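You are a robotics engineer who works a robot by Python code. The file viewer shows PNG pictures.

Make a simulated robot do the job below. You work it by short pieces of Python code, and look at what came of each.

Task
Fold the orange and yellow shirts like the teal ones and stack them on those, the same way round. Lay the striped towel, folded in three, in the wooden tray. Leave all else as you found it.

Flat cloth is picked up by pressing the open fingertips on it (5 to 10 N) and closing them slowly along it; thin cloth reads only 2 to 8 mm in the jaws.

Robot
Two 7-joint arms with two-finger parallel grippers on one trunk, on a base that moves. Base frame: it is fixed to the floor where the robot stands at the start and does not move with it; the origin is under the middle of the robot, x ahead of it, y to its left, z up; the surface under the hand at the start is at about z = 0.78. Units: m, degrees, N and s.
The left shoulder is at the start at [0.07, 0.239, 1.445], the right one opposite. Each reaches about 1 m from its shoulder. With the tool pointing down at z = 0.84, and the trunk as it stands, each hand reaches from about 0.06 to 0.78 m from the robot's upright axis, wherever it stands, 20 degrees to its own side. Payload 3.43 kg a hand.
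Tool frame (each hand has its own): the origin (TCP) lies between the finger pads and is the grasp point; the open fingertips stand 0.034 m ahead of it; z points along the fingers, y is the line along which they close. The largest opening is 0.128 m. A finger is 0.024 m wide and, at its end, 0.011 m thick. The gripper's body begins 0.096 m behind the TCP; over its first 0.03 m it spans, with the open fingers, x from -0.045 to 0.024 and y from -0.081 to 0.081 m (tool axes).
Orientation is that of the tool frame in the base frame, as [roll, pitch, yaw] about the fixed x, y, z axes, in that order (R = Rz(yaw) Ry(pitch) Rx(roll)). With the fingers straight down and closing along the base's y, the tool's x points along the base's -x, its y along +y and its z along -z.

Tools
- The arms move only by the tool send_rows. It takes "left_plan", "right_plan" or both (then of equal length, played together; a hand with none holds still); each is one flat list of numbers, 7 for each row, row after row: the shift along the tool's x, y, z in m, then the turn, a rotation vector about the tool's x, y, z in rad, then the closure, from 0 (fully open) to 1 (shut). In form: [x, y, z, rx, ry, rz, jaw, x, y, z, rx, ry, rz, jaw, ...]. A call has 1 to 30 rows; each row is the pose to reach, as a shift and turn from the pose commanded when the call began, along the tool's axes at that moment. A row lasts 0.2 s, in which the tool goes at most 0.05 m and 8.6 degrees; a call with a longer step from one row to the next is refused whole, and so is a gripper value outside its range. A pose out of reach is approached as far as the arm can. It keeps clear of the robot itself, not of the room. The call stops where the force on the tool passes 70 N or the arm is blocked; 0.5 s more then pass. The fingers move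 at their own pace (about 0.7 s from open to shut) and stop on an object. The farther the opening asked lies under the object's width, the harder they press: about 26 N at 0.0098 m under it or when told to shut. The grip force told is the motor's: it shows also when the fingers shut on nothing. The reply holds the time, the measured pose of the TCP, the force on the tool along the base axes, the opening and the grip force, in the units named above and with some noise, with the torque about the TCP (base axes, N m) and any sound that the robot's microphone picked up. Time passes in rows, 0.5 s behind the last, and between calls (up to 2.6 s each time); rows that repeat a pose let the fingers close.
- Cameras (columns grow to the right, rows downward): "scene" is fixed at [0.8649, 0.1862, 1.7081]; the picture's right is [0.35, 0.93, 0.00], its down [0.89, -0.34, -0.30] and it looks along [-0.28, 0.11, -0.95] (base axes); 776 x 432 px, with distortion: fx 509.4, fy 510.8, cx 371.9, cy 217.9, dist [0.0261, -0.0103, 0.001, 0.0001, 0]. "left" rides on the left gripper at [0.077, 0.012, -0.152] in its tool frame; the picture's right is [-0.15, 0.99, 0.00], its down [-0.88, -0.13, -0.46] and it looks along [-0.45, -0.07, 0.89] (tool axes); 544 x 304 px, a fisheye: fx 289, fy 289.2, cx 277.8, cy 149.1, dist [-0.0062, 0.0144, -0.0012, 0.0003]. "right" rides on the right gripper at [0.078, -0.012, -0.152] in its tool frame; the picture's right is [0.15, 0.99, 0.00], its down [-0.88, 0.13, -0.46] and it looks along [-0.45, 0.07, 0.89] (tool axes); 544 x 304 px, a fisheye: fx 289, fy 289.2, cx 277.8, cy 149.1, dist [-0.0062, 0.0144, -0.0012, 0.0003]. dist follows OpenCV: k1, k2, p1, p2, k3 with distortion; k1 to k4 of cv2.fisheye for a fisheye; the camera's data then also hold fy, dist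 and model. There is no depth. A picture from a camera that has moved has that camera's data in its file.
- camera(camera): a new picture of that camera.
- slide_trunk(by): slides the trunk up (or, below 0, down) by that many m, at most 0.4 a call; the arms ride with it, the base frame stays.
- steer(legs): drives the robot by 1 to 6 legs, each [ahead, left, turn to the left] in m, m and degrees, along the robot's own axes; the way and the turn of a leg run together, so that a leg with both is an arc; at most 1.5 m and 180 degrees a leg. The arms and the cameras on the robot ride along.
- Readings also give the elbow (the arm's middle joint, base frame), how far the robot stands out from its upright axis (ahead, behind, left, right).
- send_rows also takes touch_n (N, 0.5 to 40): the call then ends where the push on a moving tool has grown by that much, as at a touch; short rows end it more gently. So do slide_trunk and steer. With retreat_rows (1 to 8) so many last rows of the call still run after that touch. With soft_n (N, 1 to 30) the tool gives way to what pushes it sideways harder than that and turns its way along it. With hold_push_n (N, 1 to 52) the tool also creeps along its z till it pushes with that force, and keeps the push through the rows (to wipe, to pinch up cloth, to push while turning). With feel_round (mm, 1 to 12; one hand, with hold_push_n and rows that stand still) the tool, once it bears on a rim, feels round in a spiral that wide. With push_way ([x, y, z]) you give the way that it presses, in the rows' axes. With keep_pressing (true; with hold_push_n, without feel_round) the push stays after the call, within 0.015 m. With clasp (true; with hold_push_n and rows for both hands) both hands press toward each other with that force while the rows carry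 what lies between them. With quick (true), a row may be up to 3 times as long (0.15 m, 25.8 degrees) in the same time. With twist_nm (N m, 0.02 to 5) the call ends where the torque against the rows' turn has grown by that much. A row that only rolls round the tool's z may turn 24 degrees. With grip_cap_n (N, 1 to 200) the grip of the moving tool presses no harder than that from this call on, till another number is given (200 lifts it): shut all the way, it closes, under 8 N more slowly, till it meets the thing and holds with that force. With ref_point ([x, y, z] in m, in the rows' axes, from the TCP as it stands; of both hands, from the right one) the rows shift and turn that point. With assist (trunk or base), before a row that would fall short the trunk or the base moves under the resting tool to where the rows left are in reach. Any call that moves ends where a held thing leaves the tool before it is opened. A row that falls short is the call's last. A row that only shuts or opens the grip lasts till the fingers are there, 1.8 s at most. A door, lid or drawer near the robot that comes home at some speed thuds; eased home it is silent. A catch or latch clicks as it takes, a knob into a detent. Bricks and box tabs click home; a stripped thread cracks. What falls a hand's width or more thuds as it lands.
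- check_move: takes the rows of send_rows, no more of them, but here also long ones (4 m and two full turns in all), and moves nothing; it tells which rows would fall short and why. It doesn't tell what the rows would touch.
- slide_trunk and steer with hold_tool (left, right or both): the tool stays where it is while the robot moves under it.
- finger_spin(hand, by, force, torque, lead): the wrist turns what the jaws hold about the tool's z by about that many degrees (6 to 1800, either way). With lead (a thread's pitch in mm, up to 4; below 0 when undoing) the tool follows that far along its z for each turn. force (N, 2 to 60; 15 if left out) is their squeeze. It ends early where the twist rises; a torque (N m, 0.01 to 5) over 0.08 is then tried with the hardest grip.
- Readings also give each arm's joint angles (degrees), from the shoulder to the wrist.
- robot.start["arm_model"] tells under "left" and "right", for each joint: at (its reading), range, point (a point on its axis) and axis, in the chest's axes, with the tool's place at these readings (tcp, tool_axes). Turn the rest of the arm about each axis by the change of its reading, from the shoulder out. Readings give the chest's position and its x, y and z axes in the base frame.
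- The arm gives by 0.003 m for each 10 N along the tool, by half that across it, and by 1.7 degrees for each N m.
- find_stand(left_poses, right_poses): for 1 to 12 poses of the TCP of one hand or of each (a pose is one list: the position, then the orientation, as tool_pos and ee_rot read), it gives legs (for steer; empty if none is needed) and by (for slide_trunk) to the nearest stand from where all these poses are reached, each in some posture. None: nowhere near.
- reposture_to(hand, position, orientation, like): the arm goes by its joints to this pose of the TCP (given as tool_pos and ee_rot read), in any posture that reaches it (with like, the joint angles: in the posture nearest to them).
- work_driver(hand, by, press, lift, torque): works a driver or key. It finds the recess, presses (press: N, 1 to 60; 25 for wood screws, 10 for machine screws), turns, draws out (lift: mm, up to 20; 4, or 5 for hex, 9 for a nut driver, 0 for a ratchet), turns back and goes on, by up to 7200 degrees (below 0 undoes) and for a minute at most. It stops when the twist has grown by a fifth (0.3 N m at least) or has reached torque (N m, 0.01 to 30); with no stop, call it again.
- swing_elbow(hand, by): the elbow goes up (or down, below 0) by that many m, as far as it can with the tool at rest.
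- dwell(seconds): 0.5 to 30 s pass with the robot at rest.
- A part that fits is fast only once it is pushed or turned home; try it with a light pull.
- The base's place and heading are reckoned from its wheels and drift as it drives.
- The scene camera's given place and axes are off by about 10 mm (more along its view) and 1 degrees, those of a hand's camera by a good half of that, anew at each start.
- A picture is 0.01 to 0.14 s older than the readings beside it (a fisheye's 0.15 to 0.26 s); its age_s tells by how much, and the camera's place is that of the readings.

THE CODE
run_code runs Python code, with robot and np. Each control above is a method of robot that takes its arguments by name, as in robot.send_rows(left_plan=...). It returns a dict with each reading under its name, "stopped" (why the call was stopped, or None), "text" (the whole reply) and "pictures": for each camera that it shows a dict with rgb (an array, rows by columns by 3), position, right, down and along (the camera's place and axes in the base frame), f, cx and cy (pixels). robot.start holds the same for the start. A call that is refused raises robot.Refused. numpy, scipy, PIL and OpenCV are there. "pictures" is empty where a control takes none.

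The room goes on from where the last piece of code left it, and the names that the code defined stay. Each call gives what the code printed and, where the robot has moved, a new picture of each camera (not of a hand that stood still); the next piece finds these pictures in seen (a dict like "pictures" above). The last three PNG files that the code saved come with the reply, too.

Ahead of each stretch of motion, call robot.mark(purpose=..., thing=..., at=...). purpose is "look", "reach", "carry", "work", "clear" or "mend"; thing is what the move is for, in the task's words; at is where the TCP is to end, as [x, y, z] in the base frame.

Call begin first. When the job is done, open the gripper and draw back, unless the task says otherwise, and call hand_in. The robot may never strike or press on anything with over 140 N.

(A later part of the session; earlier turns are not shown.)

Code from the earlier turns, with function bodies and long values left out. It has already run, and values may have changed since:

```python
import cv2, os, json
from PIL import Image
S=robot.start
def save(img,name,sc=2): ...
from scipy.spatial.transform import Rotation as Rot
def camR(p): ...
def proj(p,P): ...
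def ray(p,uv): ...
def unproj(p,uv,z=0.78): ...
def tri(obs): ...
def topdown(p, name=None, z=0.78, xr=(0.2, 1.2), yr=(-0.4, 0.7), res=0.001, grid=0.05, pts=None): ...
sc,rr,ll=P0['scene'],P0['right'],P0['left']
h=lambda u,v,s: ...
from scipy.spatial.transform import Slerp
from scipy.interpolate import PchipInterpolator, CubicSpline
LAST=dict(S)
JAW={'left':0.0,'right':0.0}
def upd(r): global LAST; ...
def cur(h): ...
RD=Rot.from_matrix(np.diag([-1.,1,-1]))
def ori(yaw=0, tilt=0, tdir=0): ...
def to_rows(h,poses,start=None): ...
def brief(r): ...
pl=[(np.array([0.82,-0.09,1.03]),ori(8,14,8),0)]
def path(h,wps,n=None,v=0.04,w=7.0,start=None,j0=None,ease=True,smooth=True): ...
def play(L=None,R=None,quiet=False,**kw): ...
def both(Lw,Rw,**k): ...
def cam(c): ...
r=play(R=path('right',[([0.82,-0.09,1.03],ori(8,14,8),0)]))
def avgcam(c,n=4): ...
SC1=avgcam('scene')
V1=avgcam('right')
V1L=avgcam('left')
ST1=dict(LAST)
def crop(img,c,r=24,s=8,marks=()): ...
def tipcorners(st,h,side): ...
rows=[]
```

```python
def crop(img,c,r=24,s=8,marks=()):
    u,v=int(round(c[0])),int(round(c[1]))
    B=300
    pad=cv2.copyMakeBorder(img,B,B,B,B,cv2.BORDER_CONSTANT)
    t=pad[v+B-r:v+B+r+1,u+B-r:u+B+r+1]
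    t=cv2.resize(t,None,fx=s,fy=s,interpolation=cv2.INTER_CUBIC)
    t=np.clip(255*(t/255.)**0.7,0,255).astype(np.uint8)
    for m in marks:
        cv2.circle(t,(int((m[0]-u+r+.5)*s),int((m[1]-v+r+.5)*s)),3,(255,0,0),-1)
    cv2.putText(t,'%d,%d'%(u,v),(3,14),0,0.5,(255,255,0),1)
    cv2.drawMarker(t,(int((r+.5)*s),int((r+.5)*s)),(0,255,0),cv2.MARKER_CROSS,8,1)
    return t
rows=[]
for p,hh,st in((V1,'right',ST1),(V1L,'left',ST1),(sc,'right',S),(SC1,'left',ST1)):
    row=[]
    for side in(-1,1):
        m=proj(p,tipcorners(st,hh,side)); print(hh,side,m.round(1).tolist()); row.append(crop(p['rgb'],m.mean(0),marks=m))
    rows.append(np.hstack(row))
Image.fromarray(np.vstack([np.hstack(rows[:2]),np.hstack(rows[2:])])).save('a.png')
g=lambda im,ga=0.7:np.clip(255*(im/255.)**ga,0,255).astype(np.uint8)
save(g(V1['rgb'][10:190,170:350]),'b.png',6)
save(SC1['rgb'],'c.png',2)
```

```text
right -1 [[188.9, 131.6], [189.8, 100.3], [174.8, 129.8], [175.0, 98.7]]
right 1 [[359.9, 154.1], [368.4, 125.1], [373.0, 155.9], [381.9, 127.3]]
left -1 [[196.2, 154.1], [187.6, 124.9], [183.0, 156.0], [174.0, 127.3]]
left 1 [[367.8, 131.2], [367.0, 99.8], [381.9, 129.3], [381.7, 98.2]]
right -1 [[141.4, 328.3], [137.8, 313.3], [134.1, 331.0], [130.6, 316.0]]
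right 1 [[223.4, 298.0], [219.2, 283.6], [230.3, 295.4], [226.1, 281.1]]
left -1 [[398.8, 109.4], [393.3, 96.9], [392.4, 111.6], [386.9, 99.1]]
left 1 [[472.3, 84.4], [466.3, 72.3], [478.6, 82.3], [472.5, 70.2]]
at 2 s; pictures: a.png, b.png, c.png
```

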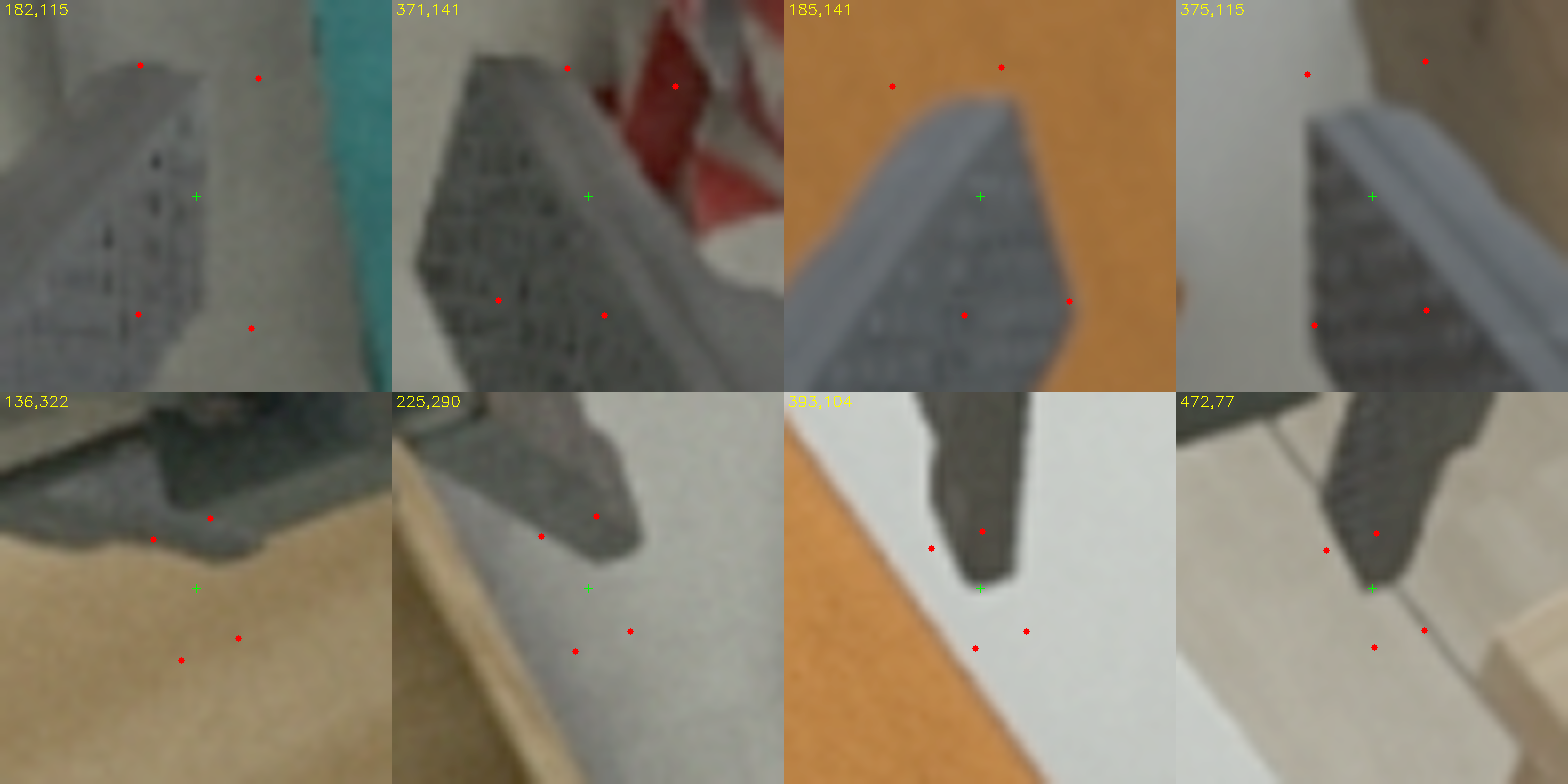

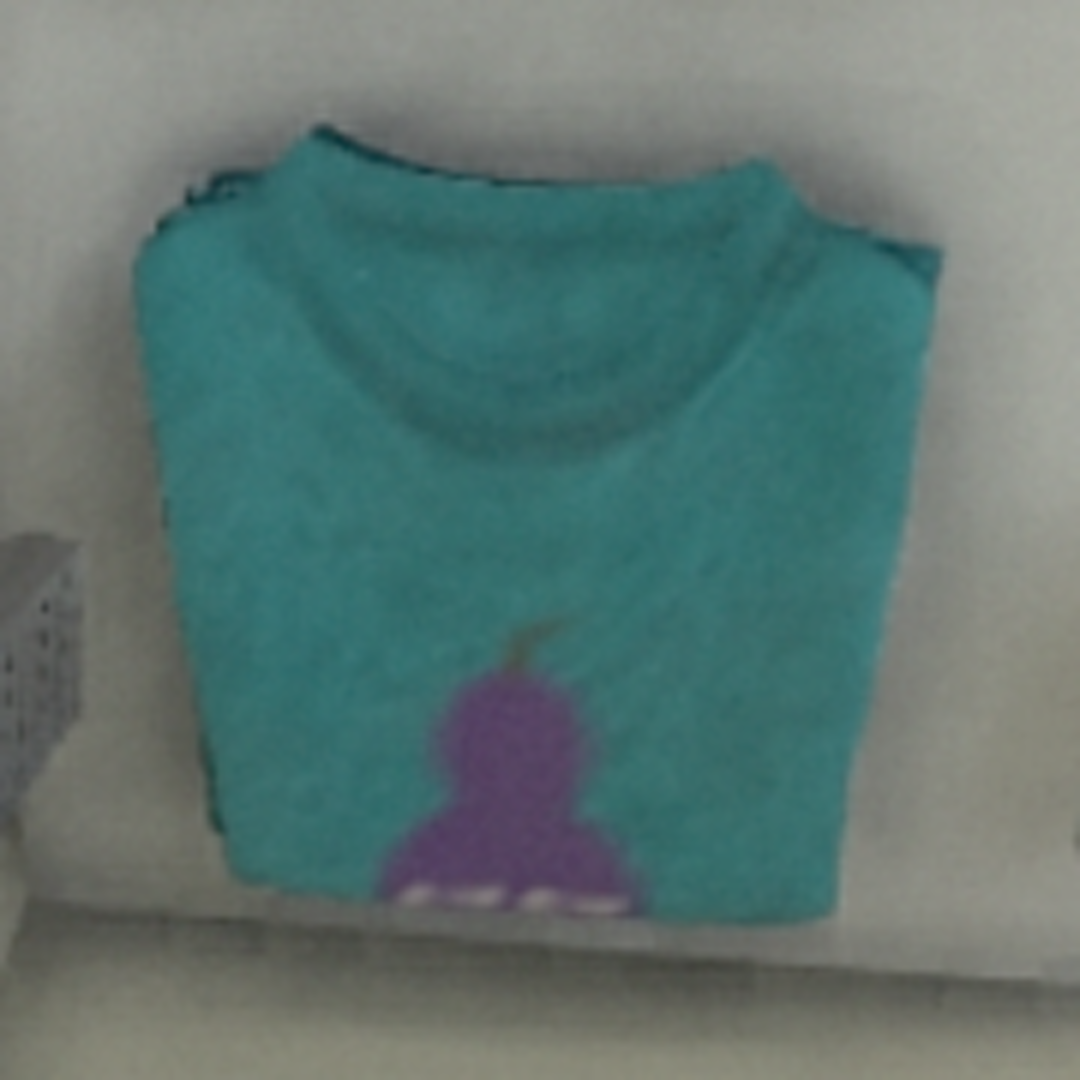

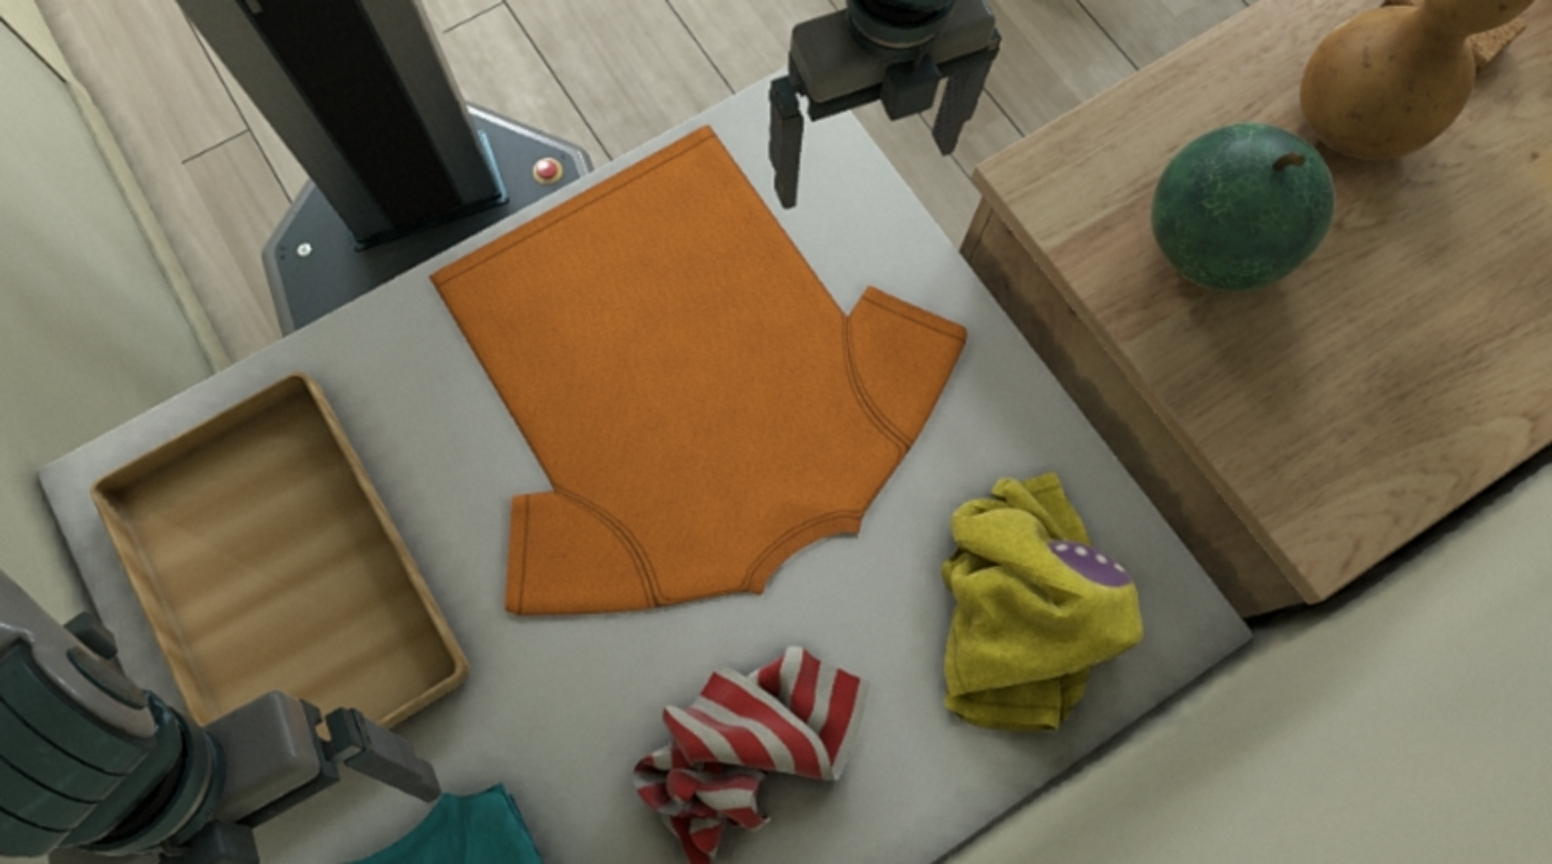

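```python
OB={ # name: {view:(u,v)}
'slRt':{'sc':h(507,611,2),'rr':h(820,272,2.5),'ll':h(240,519,2.5)},
'slRb':{'sc':h(513,495,2),'rr':h(938,91,2.5),'ll':h(220,410,2.5)},
'nkR':{'sc':h(761,594,2),'rr':h(1130,438,2.5),'ll':h(504,574,2.5),'v1':h(1211,167,2.5)},
'nkL':{'sc':h(858,535,2),'rr':h(1249,427,2.5),'ll':h(635,545,2.5),'v1':h(1307,198,2.5)},
'slLt':{'sc':h(967,328,2),'ll':h(880,317,2.5)},
'slLb':{'sc':h(869,286,2),'ll':h(746,207,2.5)},
'hemR':{'sc':h(431,276,2),'ll':h(105,93,2.5)},
'apR':{'sc':h(553,490,2),'rr':h(1005,122,2.5),'ll':h(262,413,2.5)},
'apL':{'sc':h(848,316,2),'ll':h(694,250,2.5)},
'shR':{'sc':h(657,606,2),'rr':h(1027,390,2.5),'v1':h(1135,82,2.5)},
'tn':{'sc':h(446,793,2),'rr':h(613,494,2.5),'v1':h(743,90,2.5)},
'tc':{'sc':h(502,784,2),'rr':h(694,514,2.5),'v1':h(819,128,2.5)},
}
VW={'sc':SC1,'rr':rr,'ll':V1L,'v1':V1}
t=[]
for k,o in OB.items():
    for vn,uv in o.items():
        c=crop(VW[vn]['rgb'],uv,r=10,s=9,marks=[uv]); cv2.putText(c,k+' '+vn,(3,180),0,0.5,(255,255,255),1); t.append(c)
while len(t)%8: t.append(np.zeros_like(t[0]))
Image.fromarray(np.vstack([np.hstack(t[i:i+8]) for i in range(0,len(t),8)])).save('a.png')
```

```text
at 2 s; pictures: a.png
```

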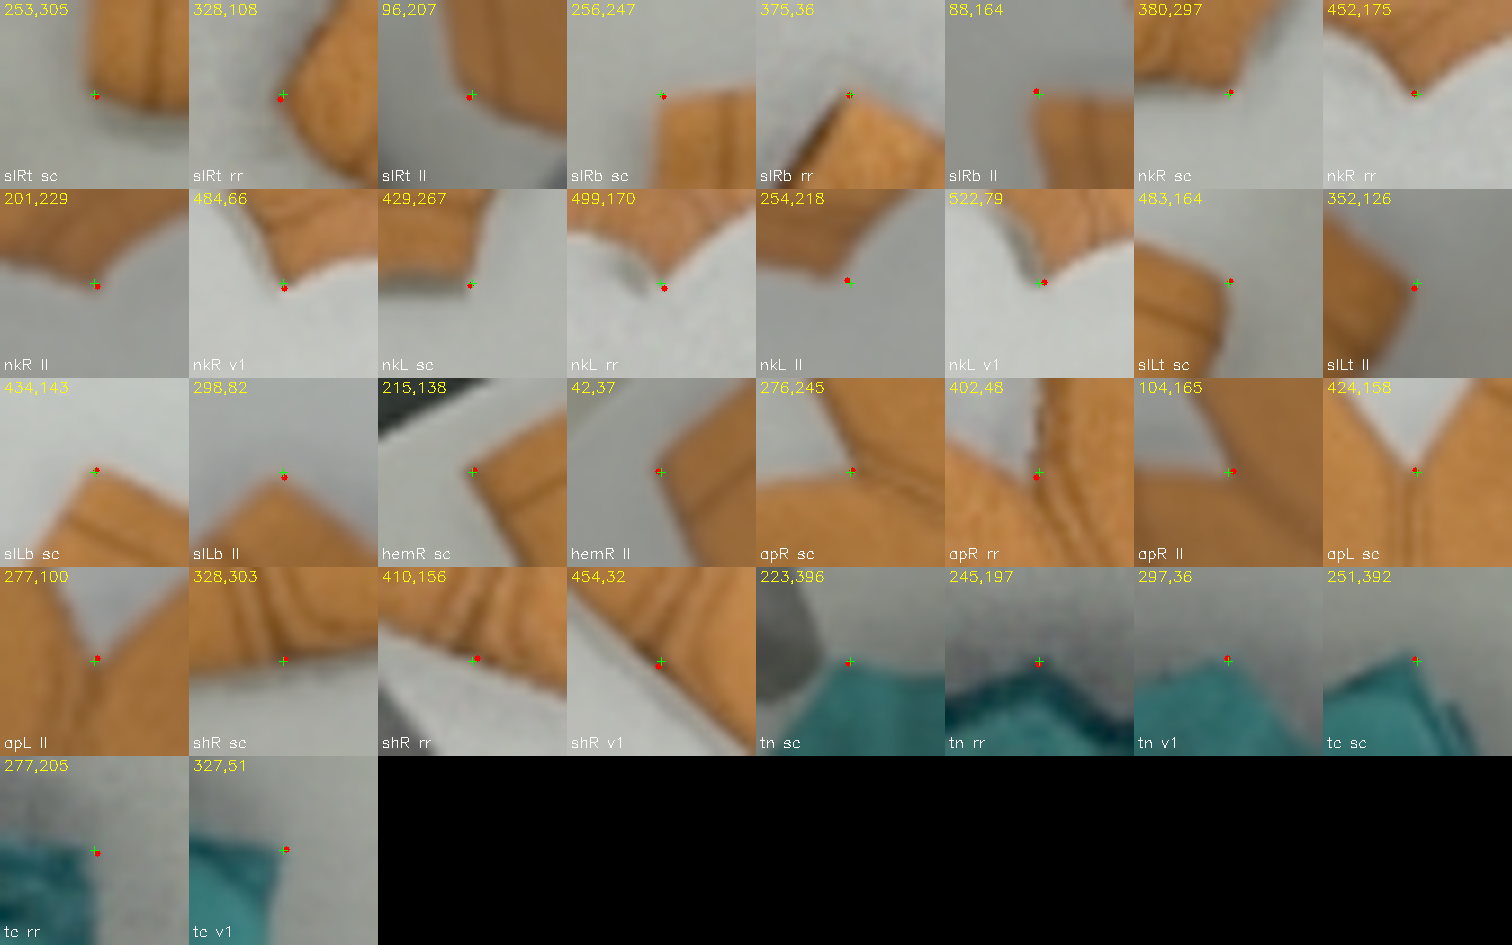

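```python
from scipy.optimize import least_squares
OB['tn']['rr']=(245.2,200.3); OB.pop('tc',None)
CAMOF={'sc':'scene','rr':'right','ll':'left','v1':'right'}
def adj(p,x):
    q=dict(p); R=camR(p)
    q['position']=p['position']+x[:3]@R
    R2=Rot.from_rotvec(x[3:6]).as_matrix()@R
    q['right'],q['down'],q['along']=R2
    return q
def toolpt(st,hh,t):
    return np.array(st[hh+'_tool_pos'])+Rot.from_euler('xyz',st[hh+'_ee_rot'],degrees=True).apply(t)
KN=[('rr',toolpt(S,'right',[.011,-.064,.034]),(183.75,99.9)),('rr',toolpt(S,'right',[-.011,-.064,.034]),(182.9,128.6)),
('rr',toolpt(S,'right',[.011,.064,.034]),(356.5,123.75)),('rr',toolpt(S,'right',[-.011,.064,.034]),(349.5,149.6)),
('ll',toolpt(ST1,'left',[.011,-.064,.034]),(189.4,128.75)),('ll',toolpt(ST1,'left',[-.011,-.064,.034]),(196.9,155.9)),
('ll',toolpt(ST1,'left',[.011,.064,.034]),(367,105.25)),('ll',toolpt(ST1,'left',[-.011,.064,.034]),(367.25,133)),
('sc',toolpt(S,'right',[-.011,.064,.034]),(226.25,286.9)),('sc',toolpt(ST1,'left',[-.011,-.064,.034]),(397.4,102.4)),
('sc',toolpt(ST1,'left',[-.011,.064,.034]),(471.1,77.5)),('sc',toolpt(ST1,'right',[-.011,.064,.034]),(214,400.5))]
names=list(OB); CI={'scene':0,'right':6,'left':12}
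def res(x):
    r=[]
    Vv={k:adj(VW[k],x[CI[CAMOF[k]]:CI[CAMOF[k]]+6]) for k in VW}
    for i,n in enumerate(names):
        X=x[19+3*i:22+3*i]
        for vn,uv in OB[n].items(): r+=list((proj(Vv[vn],X)-uv)/0.6)
        if n not in('tn',): r.append((X[2]-x[18])/0.001)
    for vn,X,uv in KN: r+=list((proj(Vv[vn],X)-uv)/1.0)
    r+=list(x[0:3]/np.array([.008,.008,.015]))+list(x[3:6]/0.015)
    for o in(6,12): r+=list(x[o:o+3]/.005)+list(x[o+3:o+6]/0.01)
    return np.array(r)
x0=np.r_[np.zeros(18),0.782,np.concatenate([unproj(sc,OB[n]['sc'])[0] for n in names])]
so=least_squares(res,x0); x=so.x
print('rms',np.sqrt(np.mean(so.fun**2)),'z',x[18]); 
CAL={k:x[v:v+6].copy() for k,v in CI.items()}
for k in CAL: print(k,CAL[k][:3].round(4),np.degrees(CAL[k][3:]).round(2))
for i,n in enumerate(names): print(n,x[19+3*i:22+3*i].round(4))
print(so.fun.round(1))
def C(p,c): return adj(p,CAL[c])
topdown(C(SC1,'scene'),'a.png',z=x[18],xr=(0.2,1.1)); topdown(C(V1,'right'),'b.png',z=x[19+3*names.index('tn')+2],xr=(0.7,1.2),yr=(-0.35,0.35),res=0.0006)
```

```text
rms 0.6438251209755321 z 0.7780371335097259
scene [-0.0007  0.0003 -0.0148] [ 0.93 -0.14  0.14]
right [ 0.0056  0.0032 -0.0074] [-0.14 -0.23 -0.17]
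left [ 0.0002 -0.0012 -0.003 ] [-0.29  0.13  0.23]
slRt [0.6821 0.0236 0.7771]
slRb [0.5818 0.0611 0.7785]
nkR [0.7518 0.248  0.7776]
nkL [0.7323 0.3536 0.7774]
slLt [0.579  0.5336 0.7786]
slLb [0.502  0.4604 0.7785]
hemR [0.3345 0.0503 0.7779]
apR [0.5891 0.0989 0.7778]
apL [0.5237 0.428  0.7781]
shR [0.7288 0.1566 0.7789]
tn [ 0.8176 -0.0643  0.7995]
[-0.8 -1.3  0.2  1.3 -0.4 -0.3 -1.   0.1  0.2 -0.2 -0.3  0.5 -0.   0.4
  0.2 -0.2 -0.   0.8  0.2  0.9  0.2 -1.5 -0.4  0.4 -0.4 -0.3  0.6 -0.7
  0.1  0.6 -0.1 -0.6 -0.5  1.1  0.6 -0.7  0.6 -0.1  0.8  0.2 -0.5  0.4
  0.1 -0.2 -0.2  0.1 -0.2  0.5 -1.1 -0.5  0.7 -0.6 -0.1 -0.2 -0.6  0.1
  0.4  0.   0.1  2.  -0.5 -1.2  0.7 -0.2 -1.6  0.9  0.5  0.9 -0.9  0.5
  1.  -1.   0.6  0.5  0.9 -0.6  0.2 -0.3  0.1 -0.1  0.3  0.4  0.4 -0.4
 -0.7 -0.1 -0.3  0.5 -1.   0.   0.2 -0.4 -0.9 -0.1 -1.   1.  -0.1  0.
 -1.   1.1 -0.2  0.2  1.1  0.6 -1.5 -0.2 -0.4 -0.3  0.  -0.2 -0.6 -0.5
  0.2  0.4]
at 2 s; pictures: a.png, b.png
```

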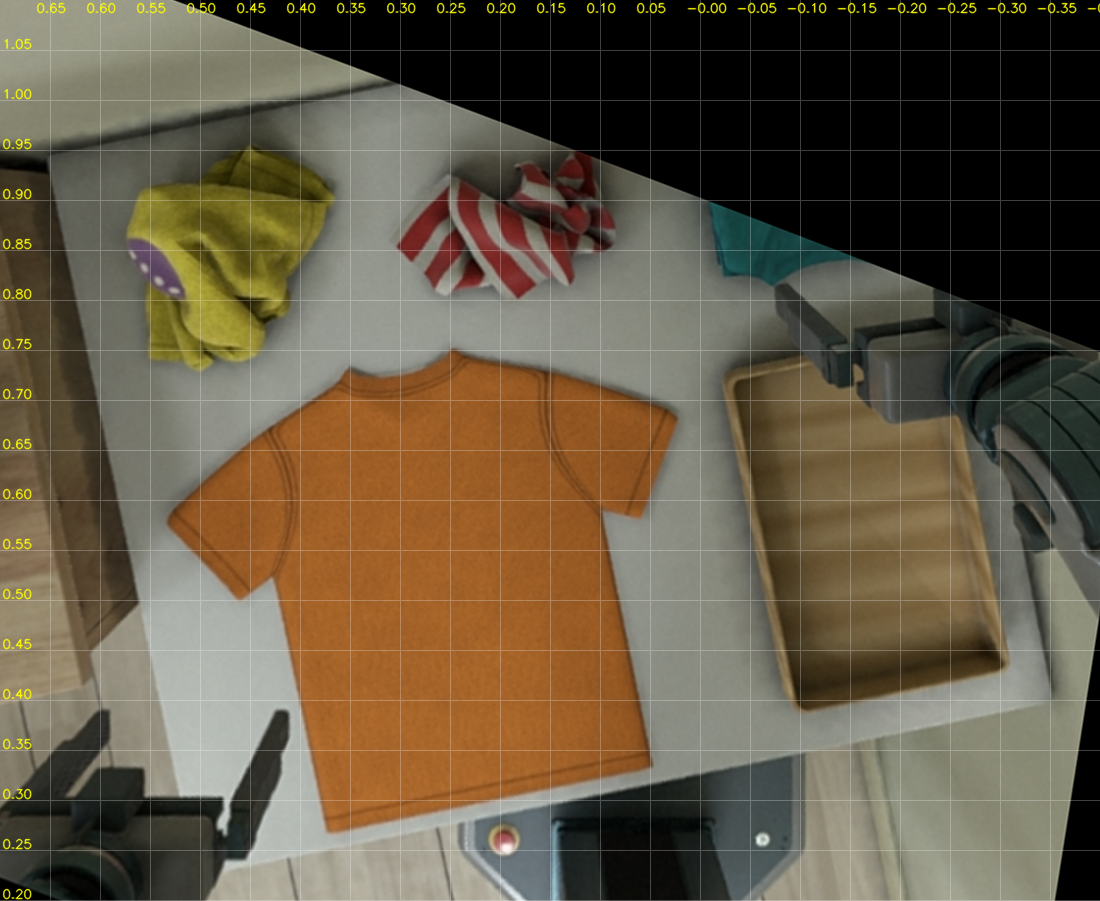

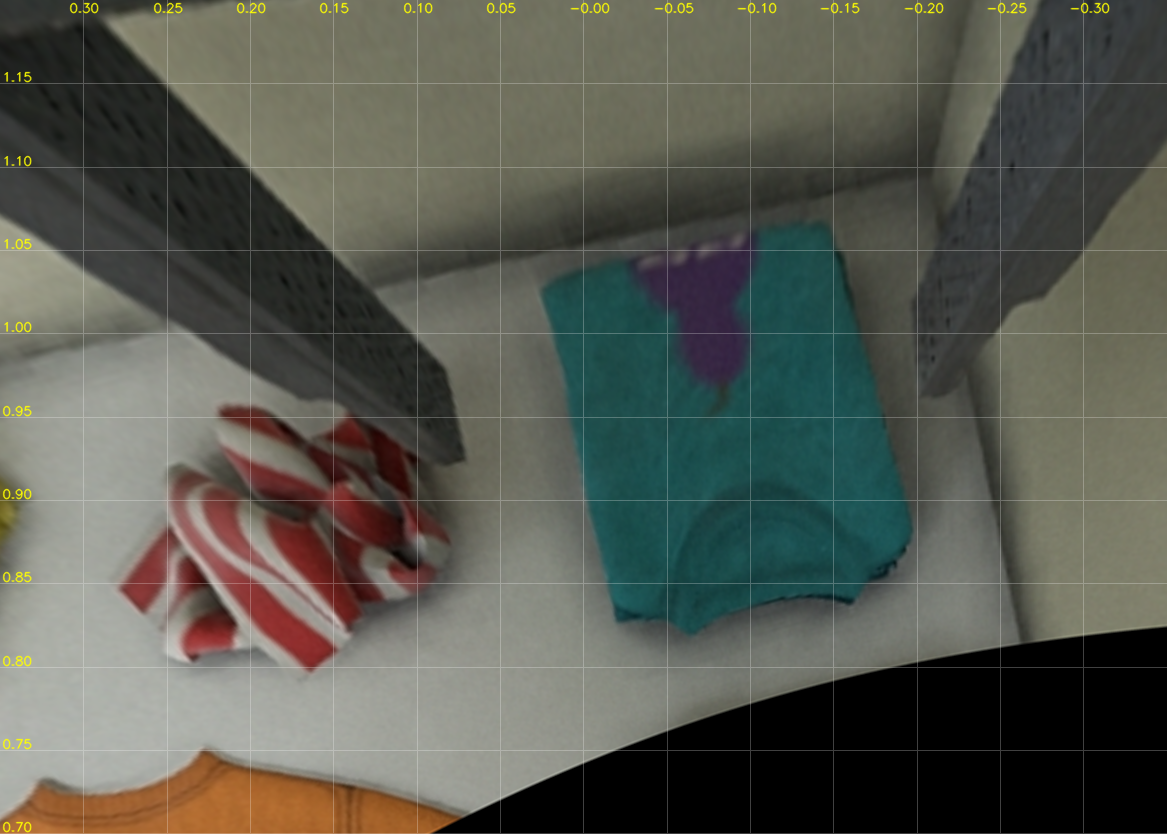

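```python
TH=np.radians(11.3); RT=Rot.from_euler('z',TH)
def W(u,v,z): return RT.apply([u,v,z])
def T(p): return RT.inv().apply(p)
AM=S['arm_model']
def fk(hh,q,chp,chR):
    m=AM[hh]; R=np.eye(3); t=np.zeros(3); pts=[];axs=[]
    for i in range(7):
        a=np.array(m['axis'][i]);a/=np.linalg.norm(a); p=np.array(m['point'][i])
        pts.append(R@p+t); axs.append(R@a)
        Ri=Rot.from_rotvec(a*np.radians(q[i]-m['at'][i])).as_matrix()
        t=R@(p-Ri@p)+t; R=R@Ri
    tcp=R@np.array(m['tcp'])+t; Rt=R@np.array(m['tool_axes']).T
    return chp+chR@tcp, chR@Rt, chp+np.array(pts)@chR.T, np.array(axs)@chR.T
def chest(st=None):
    st=st or LAST; return np.array(st['chest position']),np.array(st['chest axes']).T
def ik(hh,q,p,R,chp,chR,it=30):
    q=np.array(q,float); rg=np.array(AM[hh]['range'])
    for _ in range(it):
        tcp,Rt,pts,axs=fk(hh,q,chp,chR)
        e=np.r_[p-tcp,0.3*Rot.from_matrix(R.as_matrix()@Rt.T).as_rotvec()]
        if np.linalg.norm(e)<2e-4: break
        J=np.vstack([np.cross(axs,tcp-pts).T,0.3*axs.T])
        mg=np.minimum(q-rg[:,0],rg[:,1]-q); w=np.clip(mg/20,0.02,1)
        Jw=J*w; dq=w*(Jw.T@np.linalg.solve(Jw@Jw.T+1e-4*np.eye(6),e))
        dq*=min(1,0.15/ (np.abs(dq).max()+1e-9))
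        q=np.clip(q+np.degrees(dq),rg[:,0]+1,rg[:,1]-1)
    tcp,Rt,pts,axs=fk(hh,q,chp,chR)
    return q,np.linalg.norm(e),pts
for hh in('left','right'):
    t_,R_,pts,_=fk(hh,LAST[hh+'_joint angles'],*chest()); print(hh,t_.round(4),LAST[hh+'_tool_pos'],pts[3].round(3),LAST[hh+'_elbow'])
q=S['right_joint angles']
for p,R,j in path('right',[([0.82,-0.09,1.03],ori(8,14,8),0)],start=(np.array(S['right_tool_pos']),RD)):
    q,e,pts=ik('right',q,p,R,*chest())
print(q.round(1),LAST['right_joint angles'])
scC=C(SC1,'scene'); llC=C(V1L,'left'); rrC=C(rr,'right'); v1C=C(V1,'right')
X,e=tri([(scC,h(975,168,2)),(llC,h(1003,146,2.5))]); print('dresser corner',X.round(3),T(X).round(3),e)
X,e=tri([(scC,h(1243,206,2)),(llC,h(1305,455,2.5))]); print('melon',X.round(3),T(X).round(3),e)
X,e=tri([(scC,h(466,675,2)),(rrC,h(716,368,2.5)),(llC,h(220,563,2.5))]); print('tray far-left rim',T(X).round(3),e)
X,e=tri([(scC,h(304,373,2)),(llC,h(25,234,2.5))]); print('tray near-left rim',T(X).round(3),e)
print('tray',T(unproj(C(sc,'scene'),[h(304,373,2),h(466,675,2),h(243,809,2),h(92,490,2)],X[2])).round(3))
print('table',T(unproj(scC,[h(37,474,2),h(1253,634,2),h(780,71,2),h(935,862,2),h(205,860,2)],0.777)).round(3))
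print('wall',T(unproj(scC,[h(75,100,2),h(215,370,2)],0.0)).round(3))
for i,n in enumerate(names): print(n,T(x[19+3*i:22+3*i]).round(4))
print('hemL',T(unproj(scC,[h(709,125,2)],0.778)).round(4))
```

```text
left [0.4811 0.4338 1.0238] [0.4843, 0.4362, 1.0205] [0.191 0.608 1.261] [0.19, 0.609, 1.261]
right [ 0.8163 -0.0917  1.0334] [0.8202, -0.0904, 1.0303] [ 0.458 -0.253  1.259] [0.457, -0.254, 1.259]
[ 62.5   4.5 -51.5  45.6  40.5 -80.   22.6] [61.6, 5.2, -50.2, 48.1, 39.7, -81.3, 22.8]
dresser corner [0.463 0.573 0.876] [0.566 0.471 0.876] [array([ 0.3, -0.1]), array([-0.5, -0. ])]
melon [0.611 0.736 0.944] [0.743 0.602 0.944] [array([-1.,  1.]), array([ 1.4, -0.1])]
tray far-left rim [ 0.71  -0.165  0.787] [array([1.4, 0.5]), array([-0.7, -5.3]), array([0.1, 2.5])]
tray near-left rim [ 0.375 -0.166  0.783] [array([2.4, 2.3]), array([-2.3, -1.5])]
tray [[ 0.368 -0.168  0.783]
 [ 0.707 -0.167  0.783]
 [ 0.705 -0.38   0.783]
 [ 0.371 -0.385  0.783]]
table [[ 0.326 -0.425  0.777]
 [ 1.053  0.457  0.777]
 [ 0.32   0.414  0.777]
 [ 1.057  0.1    0.777]
 [ 0.724 -0.426  0.777]]
wall [[-0.808 -0.45   0.   ]
 [-0.153 -0.448  0.   ]]
slRt [ 0.6735 -0.1105  0.7771]
slRb [ 0.5825 -0.0541  0.7785]
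nkR [0.7858 0.0959 0.7776]
nkL [0.7873 0.2032 0.7774]
slLt [0.6723 0.4098 0.7786]
slLb [0.5825 0.3531 0.7785]
hemR [ 0.3379 -0.0162  0.7779]
apR [ 0.597  -0.0185  0.7778]
apL [0.5974 0.3171 0.7781]
shR [0.7453 0.0107 0.7789]
tn [ 0.7891 -0.2233  0.7995]
hemL [[0.3369 0.3137 0.778 ]]
at 2 s; pictures: none, as the robot has not moved
```

```python
ZT=0.777
YT=11.3
def O(yaw=0,tilt=0,tdir=0): return ori(YT+yaw,tilt,YT+tdir)   # table-aligned; tdir: where the fingers point
def tip2tcp(tip,R): return np.array(tip)-R.apply([0,0,0.034])
def segd(a,b,c,d):
    t=np.linspace(0,1,9)[:,None]; A=a+(b-a)*t;B=c+(d-c)*t
    return np.linalg.norm(A[:,None]-B[None],axis=2).min()
def links(pts,p,R):
    return [(pts[1],pts[3],0.06),(pts[3],pts[5],0.05),(pts[5],p+R.apply([0,0,-0.11]),0.05),
            (p+R.apply([-0.01,-0.05,-0.115]),p+R.apply([-0.01,0.05,-0.115]),0.037),(p+R.apply([0.05,0,-0.15]),p+R.apply([0.08,0,-0.155]),0.025),(p+R.apply([0,0,-0.1]),p+R.apply([0,0,0.02]),0.025)]
def sim(Lp,Rp,chp=None,chR=None,qL=None,qR=None,verbose=False):
    if chp is None: chp,chR=chest()
    q={'left':qL if qL is not None else LAST['left_joint angles'],'right':qR if qR is not None else LAST['right_joint angles']}
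    st={hh:fk(hh,q[hh],chp,chR) for hh in q}
    n=max(len(Lp or []),len(Rp or [])); out=dict(eL=0,eR=0,gap=9,wall=9,back=9,lim=99,body=9)
    for i in range(n):
        lk={}
        for hh,Pl in(('left',Lp),('right',Rp)):
            if Pl: p,R,_=Pl[min(i,len(Pl)-1)]
            else: p,R=st[hh][0],Rot.from_matrix(st[hh][1])
            q[hh],e,pts=ik(hh,q[hh],p,R,chp,chR,it=12); k='e'+hh[0].upper(); out[k]=max(out[k],e)
            lk[hh]=links(pts,p,R); rg=np.array(AM[hh]['range'])
            out['lim']=min(out['lim'],np.minimum(q[hh]-rg[:,0],rg[:,1]-q[hh]).min())
            for a,b,r_ in lk[hh]:
                out['wall']=min(out['wall'],min(T(a)[1],T(b)[1])+0.43-r_); out['back']=min(out['back'],1.06-max(T(a)[0],T(b)[0])-r_)
            for a,b,r_ in lk[hh][1:]:
                out['body']=min(out['body'],segd(a,b,chp,chp-[0,0,0.8])-r_-0.12)
        gp=min(segd(a,b,c,d)-r1-r2 for a,b,r1 in lk['left'] for c,d,r2 in lk['right']); out['gap']=min(out['gap'],gp)
        if verbose: print(i,'gap %.3f'%gp,np.round(q['left']),T(lk['left'][0][1]).round(2),np.round(q['right']),T(lk['right'][0][1]).round(2))
    return {k:round(float(v),3) for k,v in out.items()},q
def foldarc(u,v0,v1,lean,n=10,hf=0.7,zend=0.012):
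    s=np.sign(v1-v0); r_=abs(v1-v0)/2; out=[]
    for a in np.linspace(0,1,n+1):
        R=O(0,lean*a,-90*s); tip=W(u,v0+s*r_*(1-np.cos(np.pi*a)),ZT+hf*r_*np.sin(np.pi*a)+zend*a)
        out.append((tip2tcp(tip,R),R,1))
    return out
def link(a,b,n=6,up=0.08):
    sl=Slerp([0,1],Rot.concatenate([a[1],b[1]]))
    return [(a[0]+(b[0]-a[0])*t+[0,0,up*np.sin(np.pi*t)],sl(t),0) for t in np.linspace(0,1,n+1)[1:]]
farR=foldarc(0.645,-0.07,0.19,40); nearR=foldarc(0.355,0.01,0.108,40)
farL=foldarc(0.645,0.368,0.108,40); nearL=foldarc(0.355,0.288,0.19,40)
for ub,vb,hd,dz,far in [(0,0.15,-11.3,-0.15,'left'),(0,0.15,-25,-0.15,'left'),(0,0.1,-25,-0.15,'left'),(0.03,0.2,-30,-0.12,'left'),(0.03,0.15,-35,-0.1,'left'),(0,0,-11.3,-0.15,'left'),(0,0.15,20,-0.15,'right'),(0,0,-11.3,-0.15,'right'),(0,0,10,-0.15,'right')]:
    chp=W(ub,vb,1.4446+dz); chR=Rot.from_euler('z',YT+hd,degrees=True).as_matrix()
    st={hh:fk(hh,LAST[hh+'_joint angles'],chp,chR) for hh in('left','right')}
    pl={}
    for hh in st:
        A,B=(farR,farL) if hh==far else (nearR,nearL)
        pl[hh]=link((st[hh][0],Rot.from_matrix(st[hh][1])),A[0],10,0)+A+link(A[-1],B[0])+B
    o,q=sim(pl['left'][:10],pl['right'][:10],chp,chR)
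    o1,q=sim(pl['left'][10:21],pl['right'][10:21],chp,chR,q['left'],q['right'])
    o2,q=sim(pl['left'][21:],pl['right'][21:],chp,chR,q['left'],q['right'])
    print((ub,vb,hd,dz,far),'\n  ',o1,'\n  ',o2)
```

```text
(0, 0.15, -11.3, -0.15, 'left') 
   {'eL': 0.0, 'eR': 0.0, 'gap': 0.08, 'wall': 0.09, 'back': 0.365, 'lim': 1.443, 'body': 0.13} 
   {'eL': 0.0, 'eR': 0.0, 'gap': 0.082, 'wall': 0.266, 'back': 0.365, 'lim': 1.458, 'body': 0.09}
(0, 0.15, -25, -0.15, 'left') 
   {'eL': 0.0, 'eR': 0.028, 'gap': 0.115, 'wall': 0.113, 'back': 0.365, 'lim': 1.0, 'body': 0.13} 
   {'eL': 0.0, 'eR': 0.025, 'gap': 0.108, 'wall': 0.274, 'back': 0.365, 'lim': 1.0, 'body': -0.063}
(0, 0.1, -25, -0.15, 'left') 
   {'eL': 0.0, 'eR': 0.079, 'gap': 0.108, 'wall': 0.102, 'back': 0.365, 'lim': 1.0, 'body': 0.13} 
   {'eL': 0.0, 'eR': 0.079, 'gap': 0.118, 'wall': 0.165, 'back': 0.365, 'lim': 1.0, 'body': 0.104}
(0.03, 0.2, -30, -0.12, 'left') 
   {'eL': 0.0, 'eR': 0.0, 'gap': 0.131, 'wall': 0.143, 'back': 0.365, 'lim': 1.0, 'body': 0.102} 
   {'eL': 0.0, 'eR': 0.0, 'gap': 0.118, 'wall': 0.314, 'back': 0.365, 'lim': 1.106, 'body': 0.055}
(0.03, 0.15, -35, -0.1, 'left') 
   {'eL': 0.0, 'eR': 0.066, 'gap': 0.135, 'wall': 0.146, 'back': 0.365, 'lim': 1.0, 'body': 0.104} 
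   {'eL': 0.0, 'eR': 0.068, 'gap': 0.135, 'wall': 0.224, 'back': 0.365, 'lim': 1.0, 'body': 0.045}
(0, 0, -11.3, -0.15, 'left') 
   {'eL': 0.0, 'eR': 0.1, 'gap': 0.067, 'wall': 0.069, 'back': 0.365, 'lim': 1.0, 'body': 0.132} 
   {'eL': 0.0, 'eR': 0.111, 'gap': 0.089, 'wall': 0.053, 'back': 0.365, 'lim': 1.0, 'body': 0.141}
(0, 0.15, 20, -0.15, 'right') 
   {'eL': 0.0, 'eR': 0.0, 'gap': 0.128, 'wall': 0.074, 'back': 0.365, 'lim': 1.768, 'body': 0.111} 
   {'eL': 0.0, 'eR': 0.0, 'gap': 0.025, 'wall': 0.261, 'back': 0.365, 'lim': 1.252, 'body': 0.13}
(0, 0, -11.3, -0.15, 'right') 
   {'eL': 0.0, 'eR': 0.302, 'gap': 0.126, 'wall': 0.112, 'back': 0.355, 'lim': 1.0, 'body': 0.132} 
   {'eL': 0.005, 'eR': 0.321, 'gap': 0.13, 'wall': 0.12, 'back': 0.353, 'lim': 1.0, 'body': 0.141}
(0, 0, 10, -0.15, 'right') 
   {'eL': 0.0, 'eR': 0.12, 'gap': 0.111, 'wall': 0.059, 'back': 0.365, 'lim': 1.0, 'body': 0.132} 
   {'eL': 0.0, 'eR': 0.101, 'gap': 0.116, 'wall': 0.034, 'back': 0.359, 'lim': 1.0, 'body': 0.141}
at 2 s; pictures: none, as the robot has not moved
```

```python
def trial(ub,vb,hd,dz,far='left',verbose=False):
    chp=W(ub,vb,1.4446+dz); chR=Rot.from_euler('z',YT+hd,degrees=True).as_matrix()
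    c0,R0=chest()
    st={hh:fk(hh,LAST[hh+'_joint angles'],chp,chR) for hh in('left','right')}
    pl={}
    for hh in st:
        A,B=(farR,farL) if hh==far else (nearR,nearL)
        pl[hh]=link((st[hh][0],Rot.from_matrix(st[hh][1])),A[0],10,0)+A+link(A[-1],B[0])+B
    o,q=sim(pl['left'][:10],pl['right'][:10],chp,chR,verbose=verbose)
    o1,q=sim(pl['left'][10:21],pl['right'][10:21],chp,chR,q['left'],q['right'],verbose=verbose)
    o2,q=sim(pl['left'][21:],pl['right'][21:],chp,chR,q['left'],q['right'],verbose=verbose)
    print((ub,vb,hd,dz,far),'\n  ',o,'\n  ',o1,'\n  ',o2)
trial(0,0.17,-11.3,-0.12,verbose=True)
for a in [(0.03,0.17,-11.3,-0.08),(0.05,0.17,-11.3,-0.05),(0.05,0.2,-11.3,0),(0.05,0.2,-20,0),(0.05,0.17,0,-0.1),(0.05,0.15,0,-0.1)]: trial(*a)
```

```text
0 gap 0.359 [ 30.  54. -40. 111.  60. -97.  41.] [0.33 0.69 1.11] [ 57.   9. -51.  61.  39. -87.  28.] [ 0.37 -0.19  1.11]
1 gap 0.291 [  33.   47.  -43.  109.   56. -100.   46.] [0.36 0.64 1.08] [ 53.  12. -51.  72.  39. -91.  33.] [ 0.35 -0.21  1.08]
2 gap 0.214 [  36.   40.  -46.  106.   53. -102.   50.] [0.38 0.6  1.06] [ 49.  14. -52.  80.  39. -95.  36.] [ 0.32 -0.22  1.06]
3 gap 0.142 [  39.   33.  -49.  101.   50. -103.   53.] [0.4  0.55 1.05] [ 45.  16. -52.  88.  39. -98.  40.] [ 0.3  -0.23  1.04]
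4 gap 0.081 [  41.   26.  -51.   95.   47. -103.   55.] [0.41 0.49 1.04] [  41.   18.  -53.   95.   39. -101.   43.] [ 0.28 -0.24  1.03]
5 gap 0.049 [  43.   18.  -53.   88.   44. -102.   56.] [0.43 0.44 1.04] [  38.   20.  -54.  101.   39. -103.   47.] [ 0.26 -0.25  1.01]
6 gap 0.035 [  45.   11.  -54.   79.   42. -100.   57.] [0.43 0.38 1.04] [  35.   21.  -56.  106.   39. -105.   50.] [ 0.24 -0.26  1.  ]
7 gap 0.047 [ 48.   3. -55.  68.  39. -97.  57.] [0.43 0.32 1.05] [  32.   22.  -57.  111.   38. -106.   54.] [ 0.22 -0.26  0.99]
8 gap 0.088 [ 51.  -5. -56.  53.  38. -91.  56.] [0.43 0.26 1.08] [  29.   24.  -60.  116.   38. -107.   57.] [ 0.2  -0.26  0.98]
9 gap 0.072 [ 58. -17. -57.  28.  39. -80.  51.] [0.42 0.17 1.13] [  26.   25.  -62.  120.   36. -107.   60.] [ 0.17 -0.27  0.97]
0 gap 0.072 [ 58. -17. -57.  28.  39. -80.  51.] [0.42 0.17 1.13] [  26.   25.  -62.  120.   36. -107.   60.] [ 0.17 -0.27  0.97]
1 gap 0.082 [ 54. -11. -52.  45.  38. -87.  54.] [0.43 0.22 1.1 ] [  31.   23.  -68.  120.   37. -111.   66.] [ 0.2  -0.26  0.98]
2 gap 0.091 [ 52.  -5. -49.  57.  39. -91.  56.] [0.44 0.26 1.08] [  37.   22.  -76.  120.   41. -112.   73.] [ 0.24 -0.26  1.  ]
3 gap 0.100 [ 49.   0. -47.  68.  42. -94.  56.] [0.44 0.3  1.06] [  44.   19.  -84.  119.   45. -113.   81.] [ 0.28 -0.24  1.03]
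4 gap 0.108 [ 46.   6. -43.  77.  45. -95.  56.] [0.44 0.35 1.05] [  50.   15.  -90.  116.   50. -113.   88.] [ 0.32 -0.22  1.05]
5 gap 0.115 [ 43.  11. -40.  83.  49. -94.  54.] [0.43 0.39 1.03] [  54.   10.  -96.  113.   54. -113.   93.] [ 0.35 -0.19  1.07]
6 gap 0.121 [ 40.  17. -36.  87.  52. -92.  51.] [0.41 0.44 1.02] [  57.    5. -100.  109.   57. -114.   97.] [ 0.36 -0.15  1.08]
7 gap 0.123 [ 36.  21. -33.  89.  56. -89.  46.] [0.39 0.47 1.01] [  58.    0. -104.  104.   60. -114.   99.] [ 0.38 -0.12  1.09]
8 gap 0.121 [ 32.  24. -29.  88.  60. -85.  41.] [0.37 0.5  1.  ] [  59.   -4. -108.   99.   63. -114.  100.] [ 0.38 -0.09  1.1 ]
9 gap 0.114 [ 29.  25. -27.  85.  64. -81.  34.] [0.36 0.51 1.  ] [  59.   -8. -111.   94.   64. -114.  100.] [ 0.38 -0.06  1.1 ]
10 gap 0.103 [ 26.  25. -25.  80.  67. -77.  27.] [0.34 0.51 0.99] [  59.  -11. -114.   89.   66. -114.  100.] [ 0.38 -0.04  1.1 ]
0 gap 0.115 [ 29.  28. -27.  87.  65. -83.  35.] [0.36 0.54 1.  ] [  62.  -11. -109.   95.   68. -114.  102.] [ 0.39 -0.04  1.12]
1 gap 0.113 [ 32.  31. -28.  92.  63. -89.  40.] [0.37 0.55 1.02] [  62.  -10. -103.   99.   67. -114.  103.] [ 0.39 -0.05  1.12]
2 gap 0.114 [ 34.  33. -30.  94.  60. -94.  42.] [0.38 0.56 1.04] [  59.  -10.  -97.  101.   64. -114.  101.] [ 0.39 -0.05  1.11]
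3 gap 0.119 [ 35.  35. -33.  93.  57. -96.  43.] [0.38 0.57 1.04] [  52.   -9.  -92.  100.   55. -113.   96.] [ 0.36 -0.05  1.07]
4 gap 0.127 [ 34.  35. -36.  91.  52. -97.  42.] [0.38 0.57 1.04] [  41.   -9.  -84.   98.   42. -113.   86.] [ 0.31 -0.04  1.01]
5 gap 0.137 [ 34.  35. -40.  87.  47. -95.  41.] [0.37 0.57 1.04] [  24.  -11.  -70.   94.   20. -112.   66.] [ 0.21 -0.    0.95]
6 gap 0.137 [ 34.  35. -40.  87.  47. -95.  41.] [0.37 0.57 1.04] [  24.  -11.  -70.   94.   20. -112.   66.] [ 0.21 -0.    0.95]
7 gap 0.141 [  37.   34.  -41.   90.   45. -101.   44.] [0.39 0.56 1.05] [  22.  -10.  -67.   98.   21. -111.   64.] [ 0.2  -0.01  0.94]
8 gap 0.144 [  41.   32.  -45.   91.   44. -107.   48.] [0.41 0.54 1.06] [  20.   -8.  -64.  103.   21. -111.   62.] [ 0.19 -0.02  0.94]
9 gap 0.142 [  46.   30.  -51.   90.   45. -111.   53.] [0.43 0.52 1.07] [  18.   -6.  -60.  107.   22. -110.   59.] [ 0.18 -0.04  0.93]
10 gap 0.138 [  52.   26.  -60.   88.   48. -112.   59.] [0.46 0.49 1.1 ] [  16.   -4.  -56.  111.   23. -110.   55.] [ 0.16 -0.05  0.92]
11 gap 0.136 [  58.   21.  -68.   83.   51. -113.   64.] [0.48 0.44 1.12] [  13.   -2.  -51.  114.   25. -108.   51.] [ 0.14 -0.06  0.91]
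12 gap 0.135 [  61.   14.  -73.   75.   51. -113.   66.] [0.49 0.39 1.13] [  10.   -1.  -46.  116.   27. -106.   47.] [ 0.12 -0.07  0.91]
13 gap 0.136 [  62.    7.  -76.   65.   49. -113.   65.] [0.49 0.33 1.13] [   7.    1.  -41.  116.   30. -104.   43.] [ 0.1  -0.08  0.9 ]
14 gap 0.122 [  60.   -2.  -74.   53.   42. -112.   61.] [0.47 0.27 1.12] [   5.    2.  -37.  116.   34. -101.   38.] [ 0.08 -0.09  0.9 ]
15 gap 0.092 [  57.  -11.  -66.   36.   27. -110.   53.] [0.44 0.21 1.11] [  3.   3. -34. 115.  38. -98.  34.] [ 0.07 -0.1   0.9 ]
16 gap 0.072 [ 60. -22. -68.  10.  25. -97.  49.] [0.41 0.14 1.14] [  2.   4. -31. 113.  42. -94.  31.] [ 0.05 -0.1   0.9 ]
(0, 0.17, -11.3, -0.12, 'left') 
   {'eL': 0.0, 'eR': 0.0, 'gap': 0.035, 'wall': 0.104, 'back': 0.295, 'lim': 5.969, 'body': 0.176} 
   {'eL': 0.0, 'eR': 0.0, 'gap': 0.072, 'wall': 0.104, 'back': 0.365, 'lim': 1.327, 'body': 0.133} 
   {'eL': 0.007, 'eR': 0.0, 'gap': 0.072, 'wall': 0.269, 'back': 0.365, 'lim': 1.0, 'body': 0.093}
(0.03, 0.17, -11.3, -0.08, 'left') 
   {'eL': 0.0, 'eR': 0.0, 'gap': 0.035, 'wall': 0.106, 'back': 0.268, 'lim': 6.877, 'body': 0.148} 
   {'eL': 0.0, 'eR': 0.0, 'gap': 0.086, 'wall': 0.106, 'back': 0.365, 'lim': 1.116, 'body': 0.101} 
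   {'eL': 0.005, 'eR': 0.0, 'gap': 0.087, 'wall': 0.253, 'back': 0.365, 'lim': 1.0, 'body': 0.031}
(0.05, 0.17, -11.3, -0.05, 'left') 
   {'eL': 0.0, 'eR': 0.0, 'gap': 0.035, 'wall': 0.106, 'back': 0.25, 'lim': 6.62, 'body': 0.133} 
   {'eL': 0.0, 'eR': 0.0, 'gap': 0.094, 'wall': 0.106, 'back': 0.365, 'lim': 1.001, 'body': 0.081} 
   {'eL': 0.007, 'eR': 0.0, 'gap': 0.097, 'wall': 0.239, 'back': 0.365, 'lim': 1.0, 'body': 0.002}
(0.05, 0.2, -11.3, 0, 'left') 
   {'eL': 0.028, 'eR': 0.0, 'gap': 0.035, 'wall': 0.122, 'back': 0.25, 'lim': 1.0, 'body': 0.15} 
   {'eL': 0.028, 'eR': 0.0, 'gap': 0.105, 'wall': 0.122, 'back': 0.365, 'lim': 1.0, 'body': 0.081} 
   {'eL': 0.042, 'eR': 0.0, 'gap': 0.11, 'wall': 0.218, 'back': 0.365, 'lim': 1.0, 'body': 0.018}
(0.05, 0.2, -20, 0, 'left') 
   {'eL': 0.0, 'eR': 0.0, 'gap': 0.059, 'wall': 0.128, 'back': 0.291, 'lim': 7.801, 'body': 0.15} 
   {'eL': 0.0, 'eR': 0.0, 'gap': 0.104, 'wall': 0.143, 'back': 0.365, 'lim': 1.003, 'body': 0.081} 
   {'eL': 0.018, 'eR': 0.0, 'gap': 0.112, 'wall': 0.254, 'back': 0.365, 'lim': 1.007, 'body': -0.001}
(0.05, 0.17, 0, -0.1, 'left') 
   {'eL': 0.043, 'eR': 0.0, 'gap': 0.006, 'wall': 0.078, 'back': 0.219, 'lim': 1.0, 'body': 0.132} 
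   {'eL': 0.043, 'eR': 0.0, 'gap': 0.107, 'wall': 0.078, 'back': 0.359, 'lim': 1.0, 'body': 0.083} 
   {'eL': 0.055, 'eR': 0.0, 'gap': 0.11, 'wall': 0.226, 'back': 0.363, 'lim': 1.0, 'body': 0.067}
(0.05, 0.15, 0, -0.1, 'left') 
   {'eL': 0.017, 'eR': 0.0, 'gap': 0.006, 'wall': 0.075, 'back': 0.219, 'lim': 1.0, 'body': 0.121} 
   {'eL': 0.017, 'eR': 0.0, 'gap': 0.104, 'wall': 0.075, 'back': 0.362, 'lim': 1.0, 'body': 0.084} 
   {'eL': 0.035, 'eR': 0.0, 'gap': 0.105, 'wall': 0.205, 'back': 0.365, 'lim': 1.0, 'body': 0.061}
at 2 s; pictures: none, as the robot has not moved
```

```python
farR=foldarc(0.645,-0.07,0.19,38); nearR=foldarc(0.355,0.01,0.108,38)
farL=foldarc(0.645,0.368,0.108,38); nearL=foldarc(0.355,0.288,0.19,38)
for a in [(0.02,0.17,-11.3,-0.18),(0.02,0.18,-18,-0.15),(0.02,0.2,-18,-0.15),(0.02,0.18,-22,-0.13),(0.0,0.18,-20,-0.17),(0.03,0.18,-15,-0.16)]: trial(*a)
topdown(scC,'a.png',z=0.2,xr=(-0.4,0.5),yr=(-0.6,0.6))
```

```text
(0.02, 0.17, -11.3, -0.18, 'left') 
   {'eL': 0.0, 'eR': 0.0, 'gap': 0.035, 'wall': 0.08, 'back': 0.277, 'lim': 3.843, 'body': 0.156} 
   {'eL': 0.0, 'eR': 0.0, 'gap': 0.096, 'wall': 0.08, 'back': 0.365, 'lim': 1.516, 'body': 0.111} 
   {'eL': 0.0, 'eR': 0.0, 'gap': 0.101, 'wall': 0.263, 'back': 0.365, 'lim': 1.525, 'body': 0.094}
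(0.02, 0.18, -18, -0.15, 'left') 
   {'eL': 0.0, 'eR': 0.0, 'gap': 0.054, 'wall': 0.102, 'back': 0.308, 'lim': 5.148, 'body': 0.163} 
   {'eL': 0.0, 'eR': 0.0, 'gap': 0.106, 'wall': 0.103, 'back': 0.365, 'lim': 1.485, 'body': 0.11} 
   {'eL': 0.0, 'eR': 0.0, 'gap': 0.11, 'wall': 0.29, 'back': 0.365, 'lim': 1.491, 'body': 0.086}
(0.02, 0.2, -18, -0.15, 'left') 
   {'eL': 0.0, 'eR': 0.0, 'gap': 0.054, 'wall': 0.11, 'back': 0.308, 'lim': 5.606, 'body': 0.174} 
   {'eL': 0.0, 'eR': 0.0, 'gap': 0.103, 'wall': 0.109, 'back': 0.365, 'lim': 1.479, 'body': 0.111} 
   {'eL': 0.0, 'eR': 0.0, 'gap': 0.119, 'wall': 0.296, 'back': 0.365, 'lim': 1.484, 'body': 0.095}
(0.02, 0.18, -22, -0.13, 'left') 
   {'eL': 0.0, 'eR': 0.0, 'gap': 0.064, 'wall': 0.105, 'back': 0.328, 'lim': 6.396, 'body': 0.165} 
   {'eL': 0.0, 'eR': 0.0, 'gap': 0.112, 'wall': 0.118, 'back': 0.365, 'lim': 1.441, 'body': 0.112} 
   {'eL': 0.0, 'eR': 0.0, 'gap': 0.113, 'wall': 0.299, 'back': 0.365, 'lim': 1.444, 'body': 0.079}
(0.0, 0.18, -20, -0.17, 'left') 
   {'eL': 0.0, 'eR': 0.0, 'gap': 0.059, 'wall': 0.104, 'back': 0.336, 'lim': 4.552, 'body': 0.178} 
   {'eL': 0.0, 'eR': 0.0, 'gap': 0.104, 'wall': 0.105, 'back': 0.365, 'lim': 1.605, 'body': 0.13} 
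   {'eL': 0.0, 'eR': 0.0, 'gap': 0.105, 'wall': 0.287, 'back': 0.365, 'lim': 1.616, 'body': 0.09}
(0.03, 0.18, -15, -0.16, 'left') 
   {'eL': 0.0, 'eR': 0.0, 'gap': 0.045, 'wall': 0.092, 'back': 0.284, 'lim': 4.562, 'body': 0.154} 
   {'eL': 0.0, 'eR': 0.0, 'gap': 0.106, 'wall': 0.092, 'back': 0.365, 'lim': 1.462, 'body': 0.1} 
   {'eL': 0.0, 'eR': 0.0, 'gap': 0.107, 'wall': 0.28, 'back': 0.365, 'lim': 1.468, 'body': 0.088}
at 2 s; pictures: a.png
```

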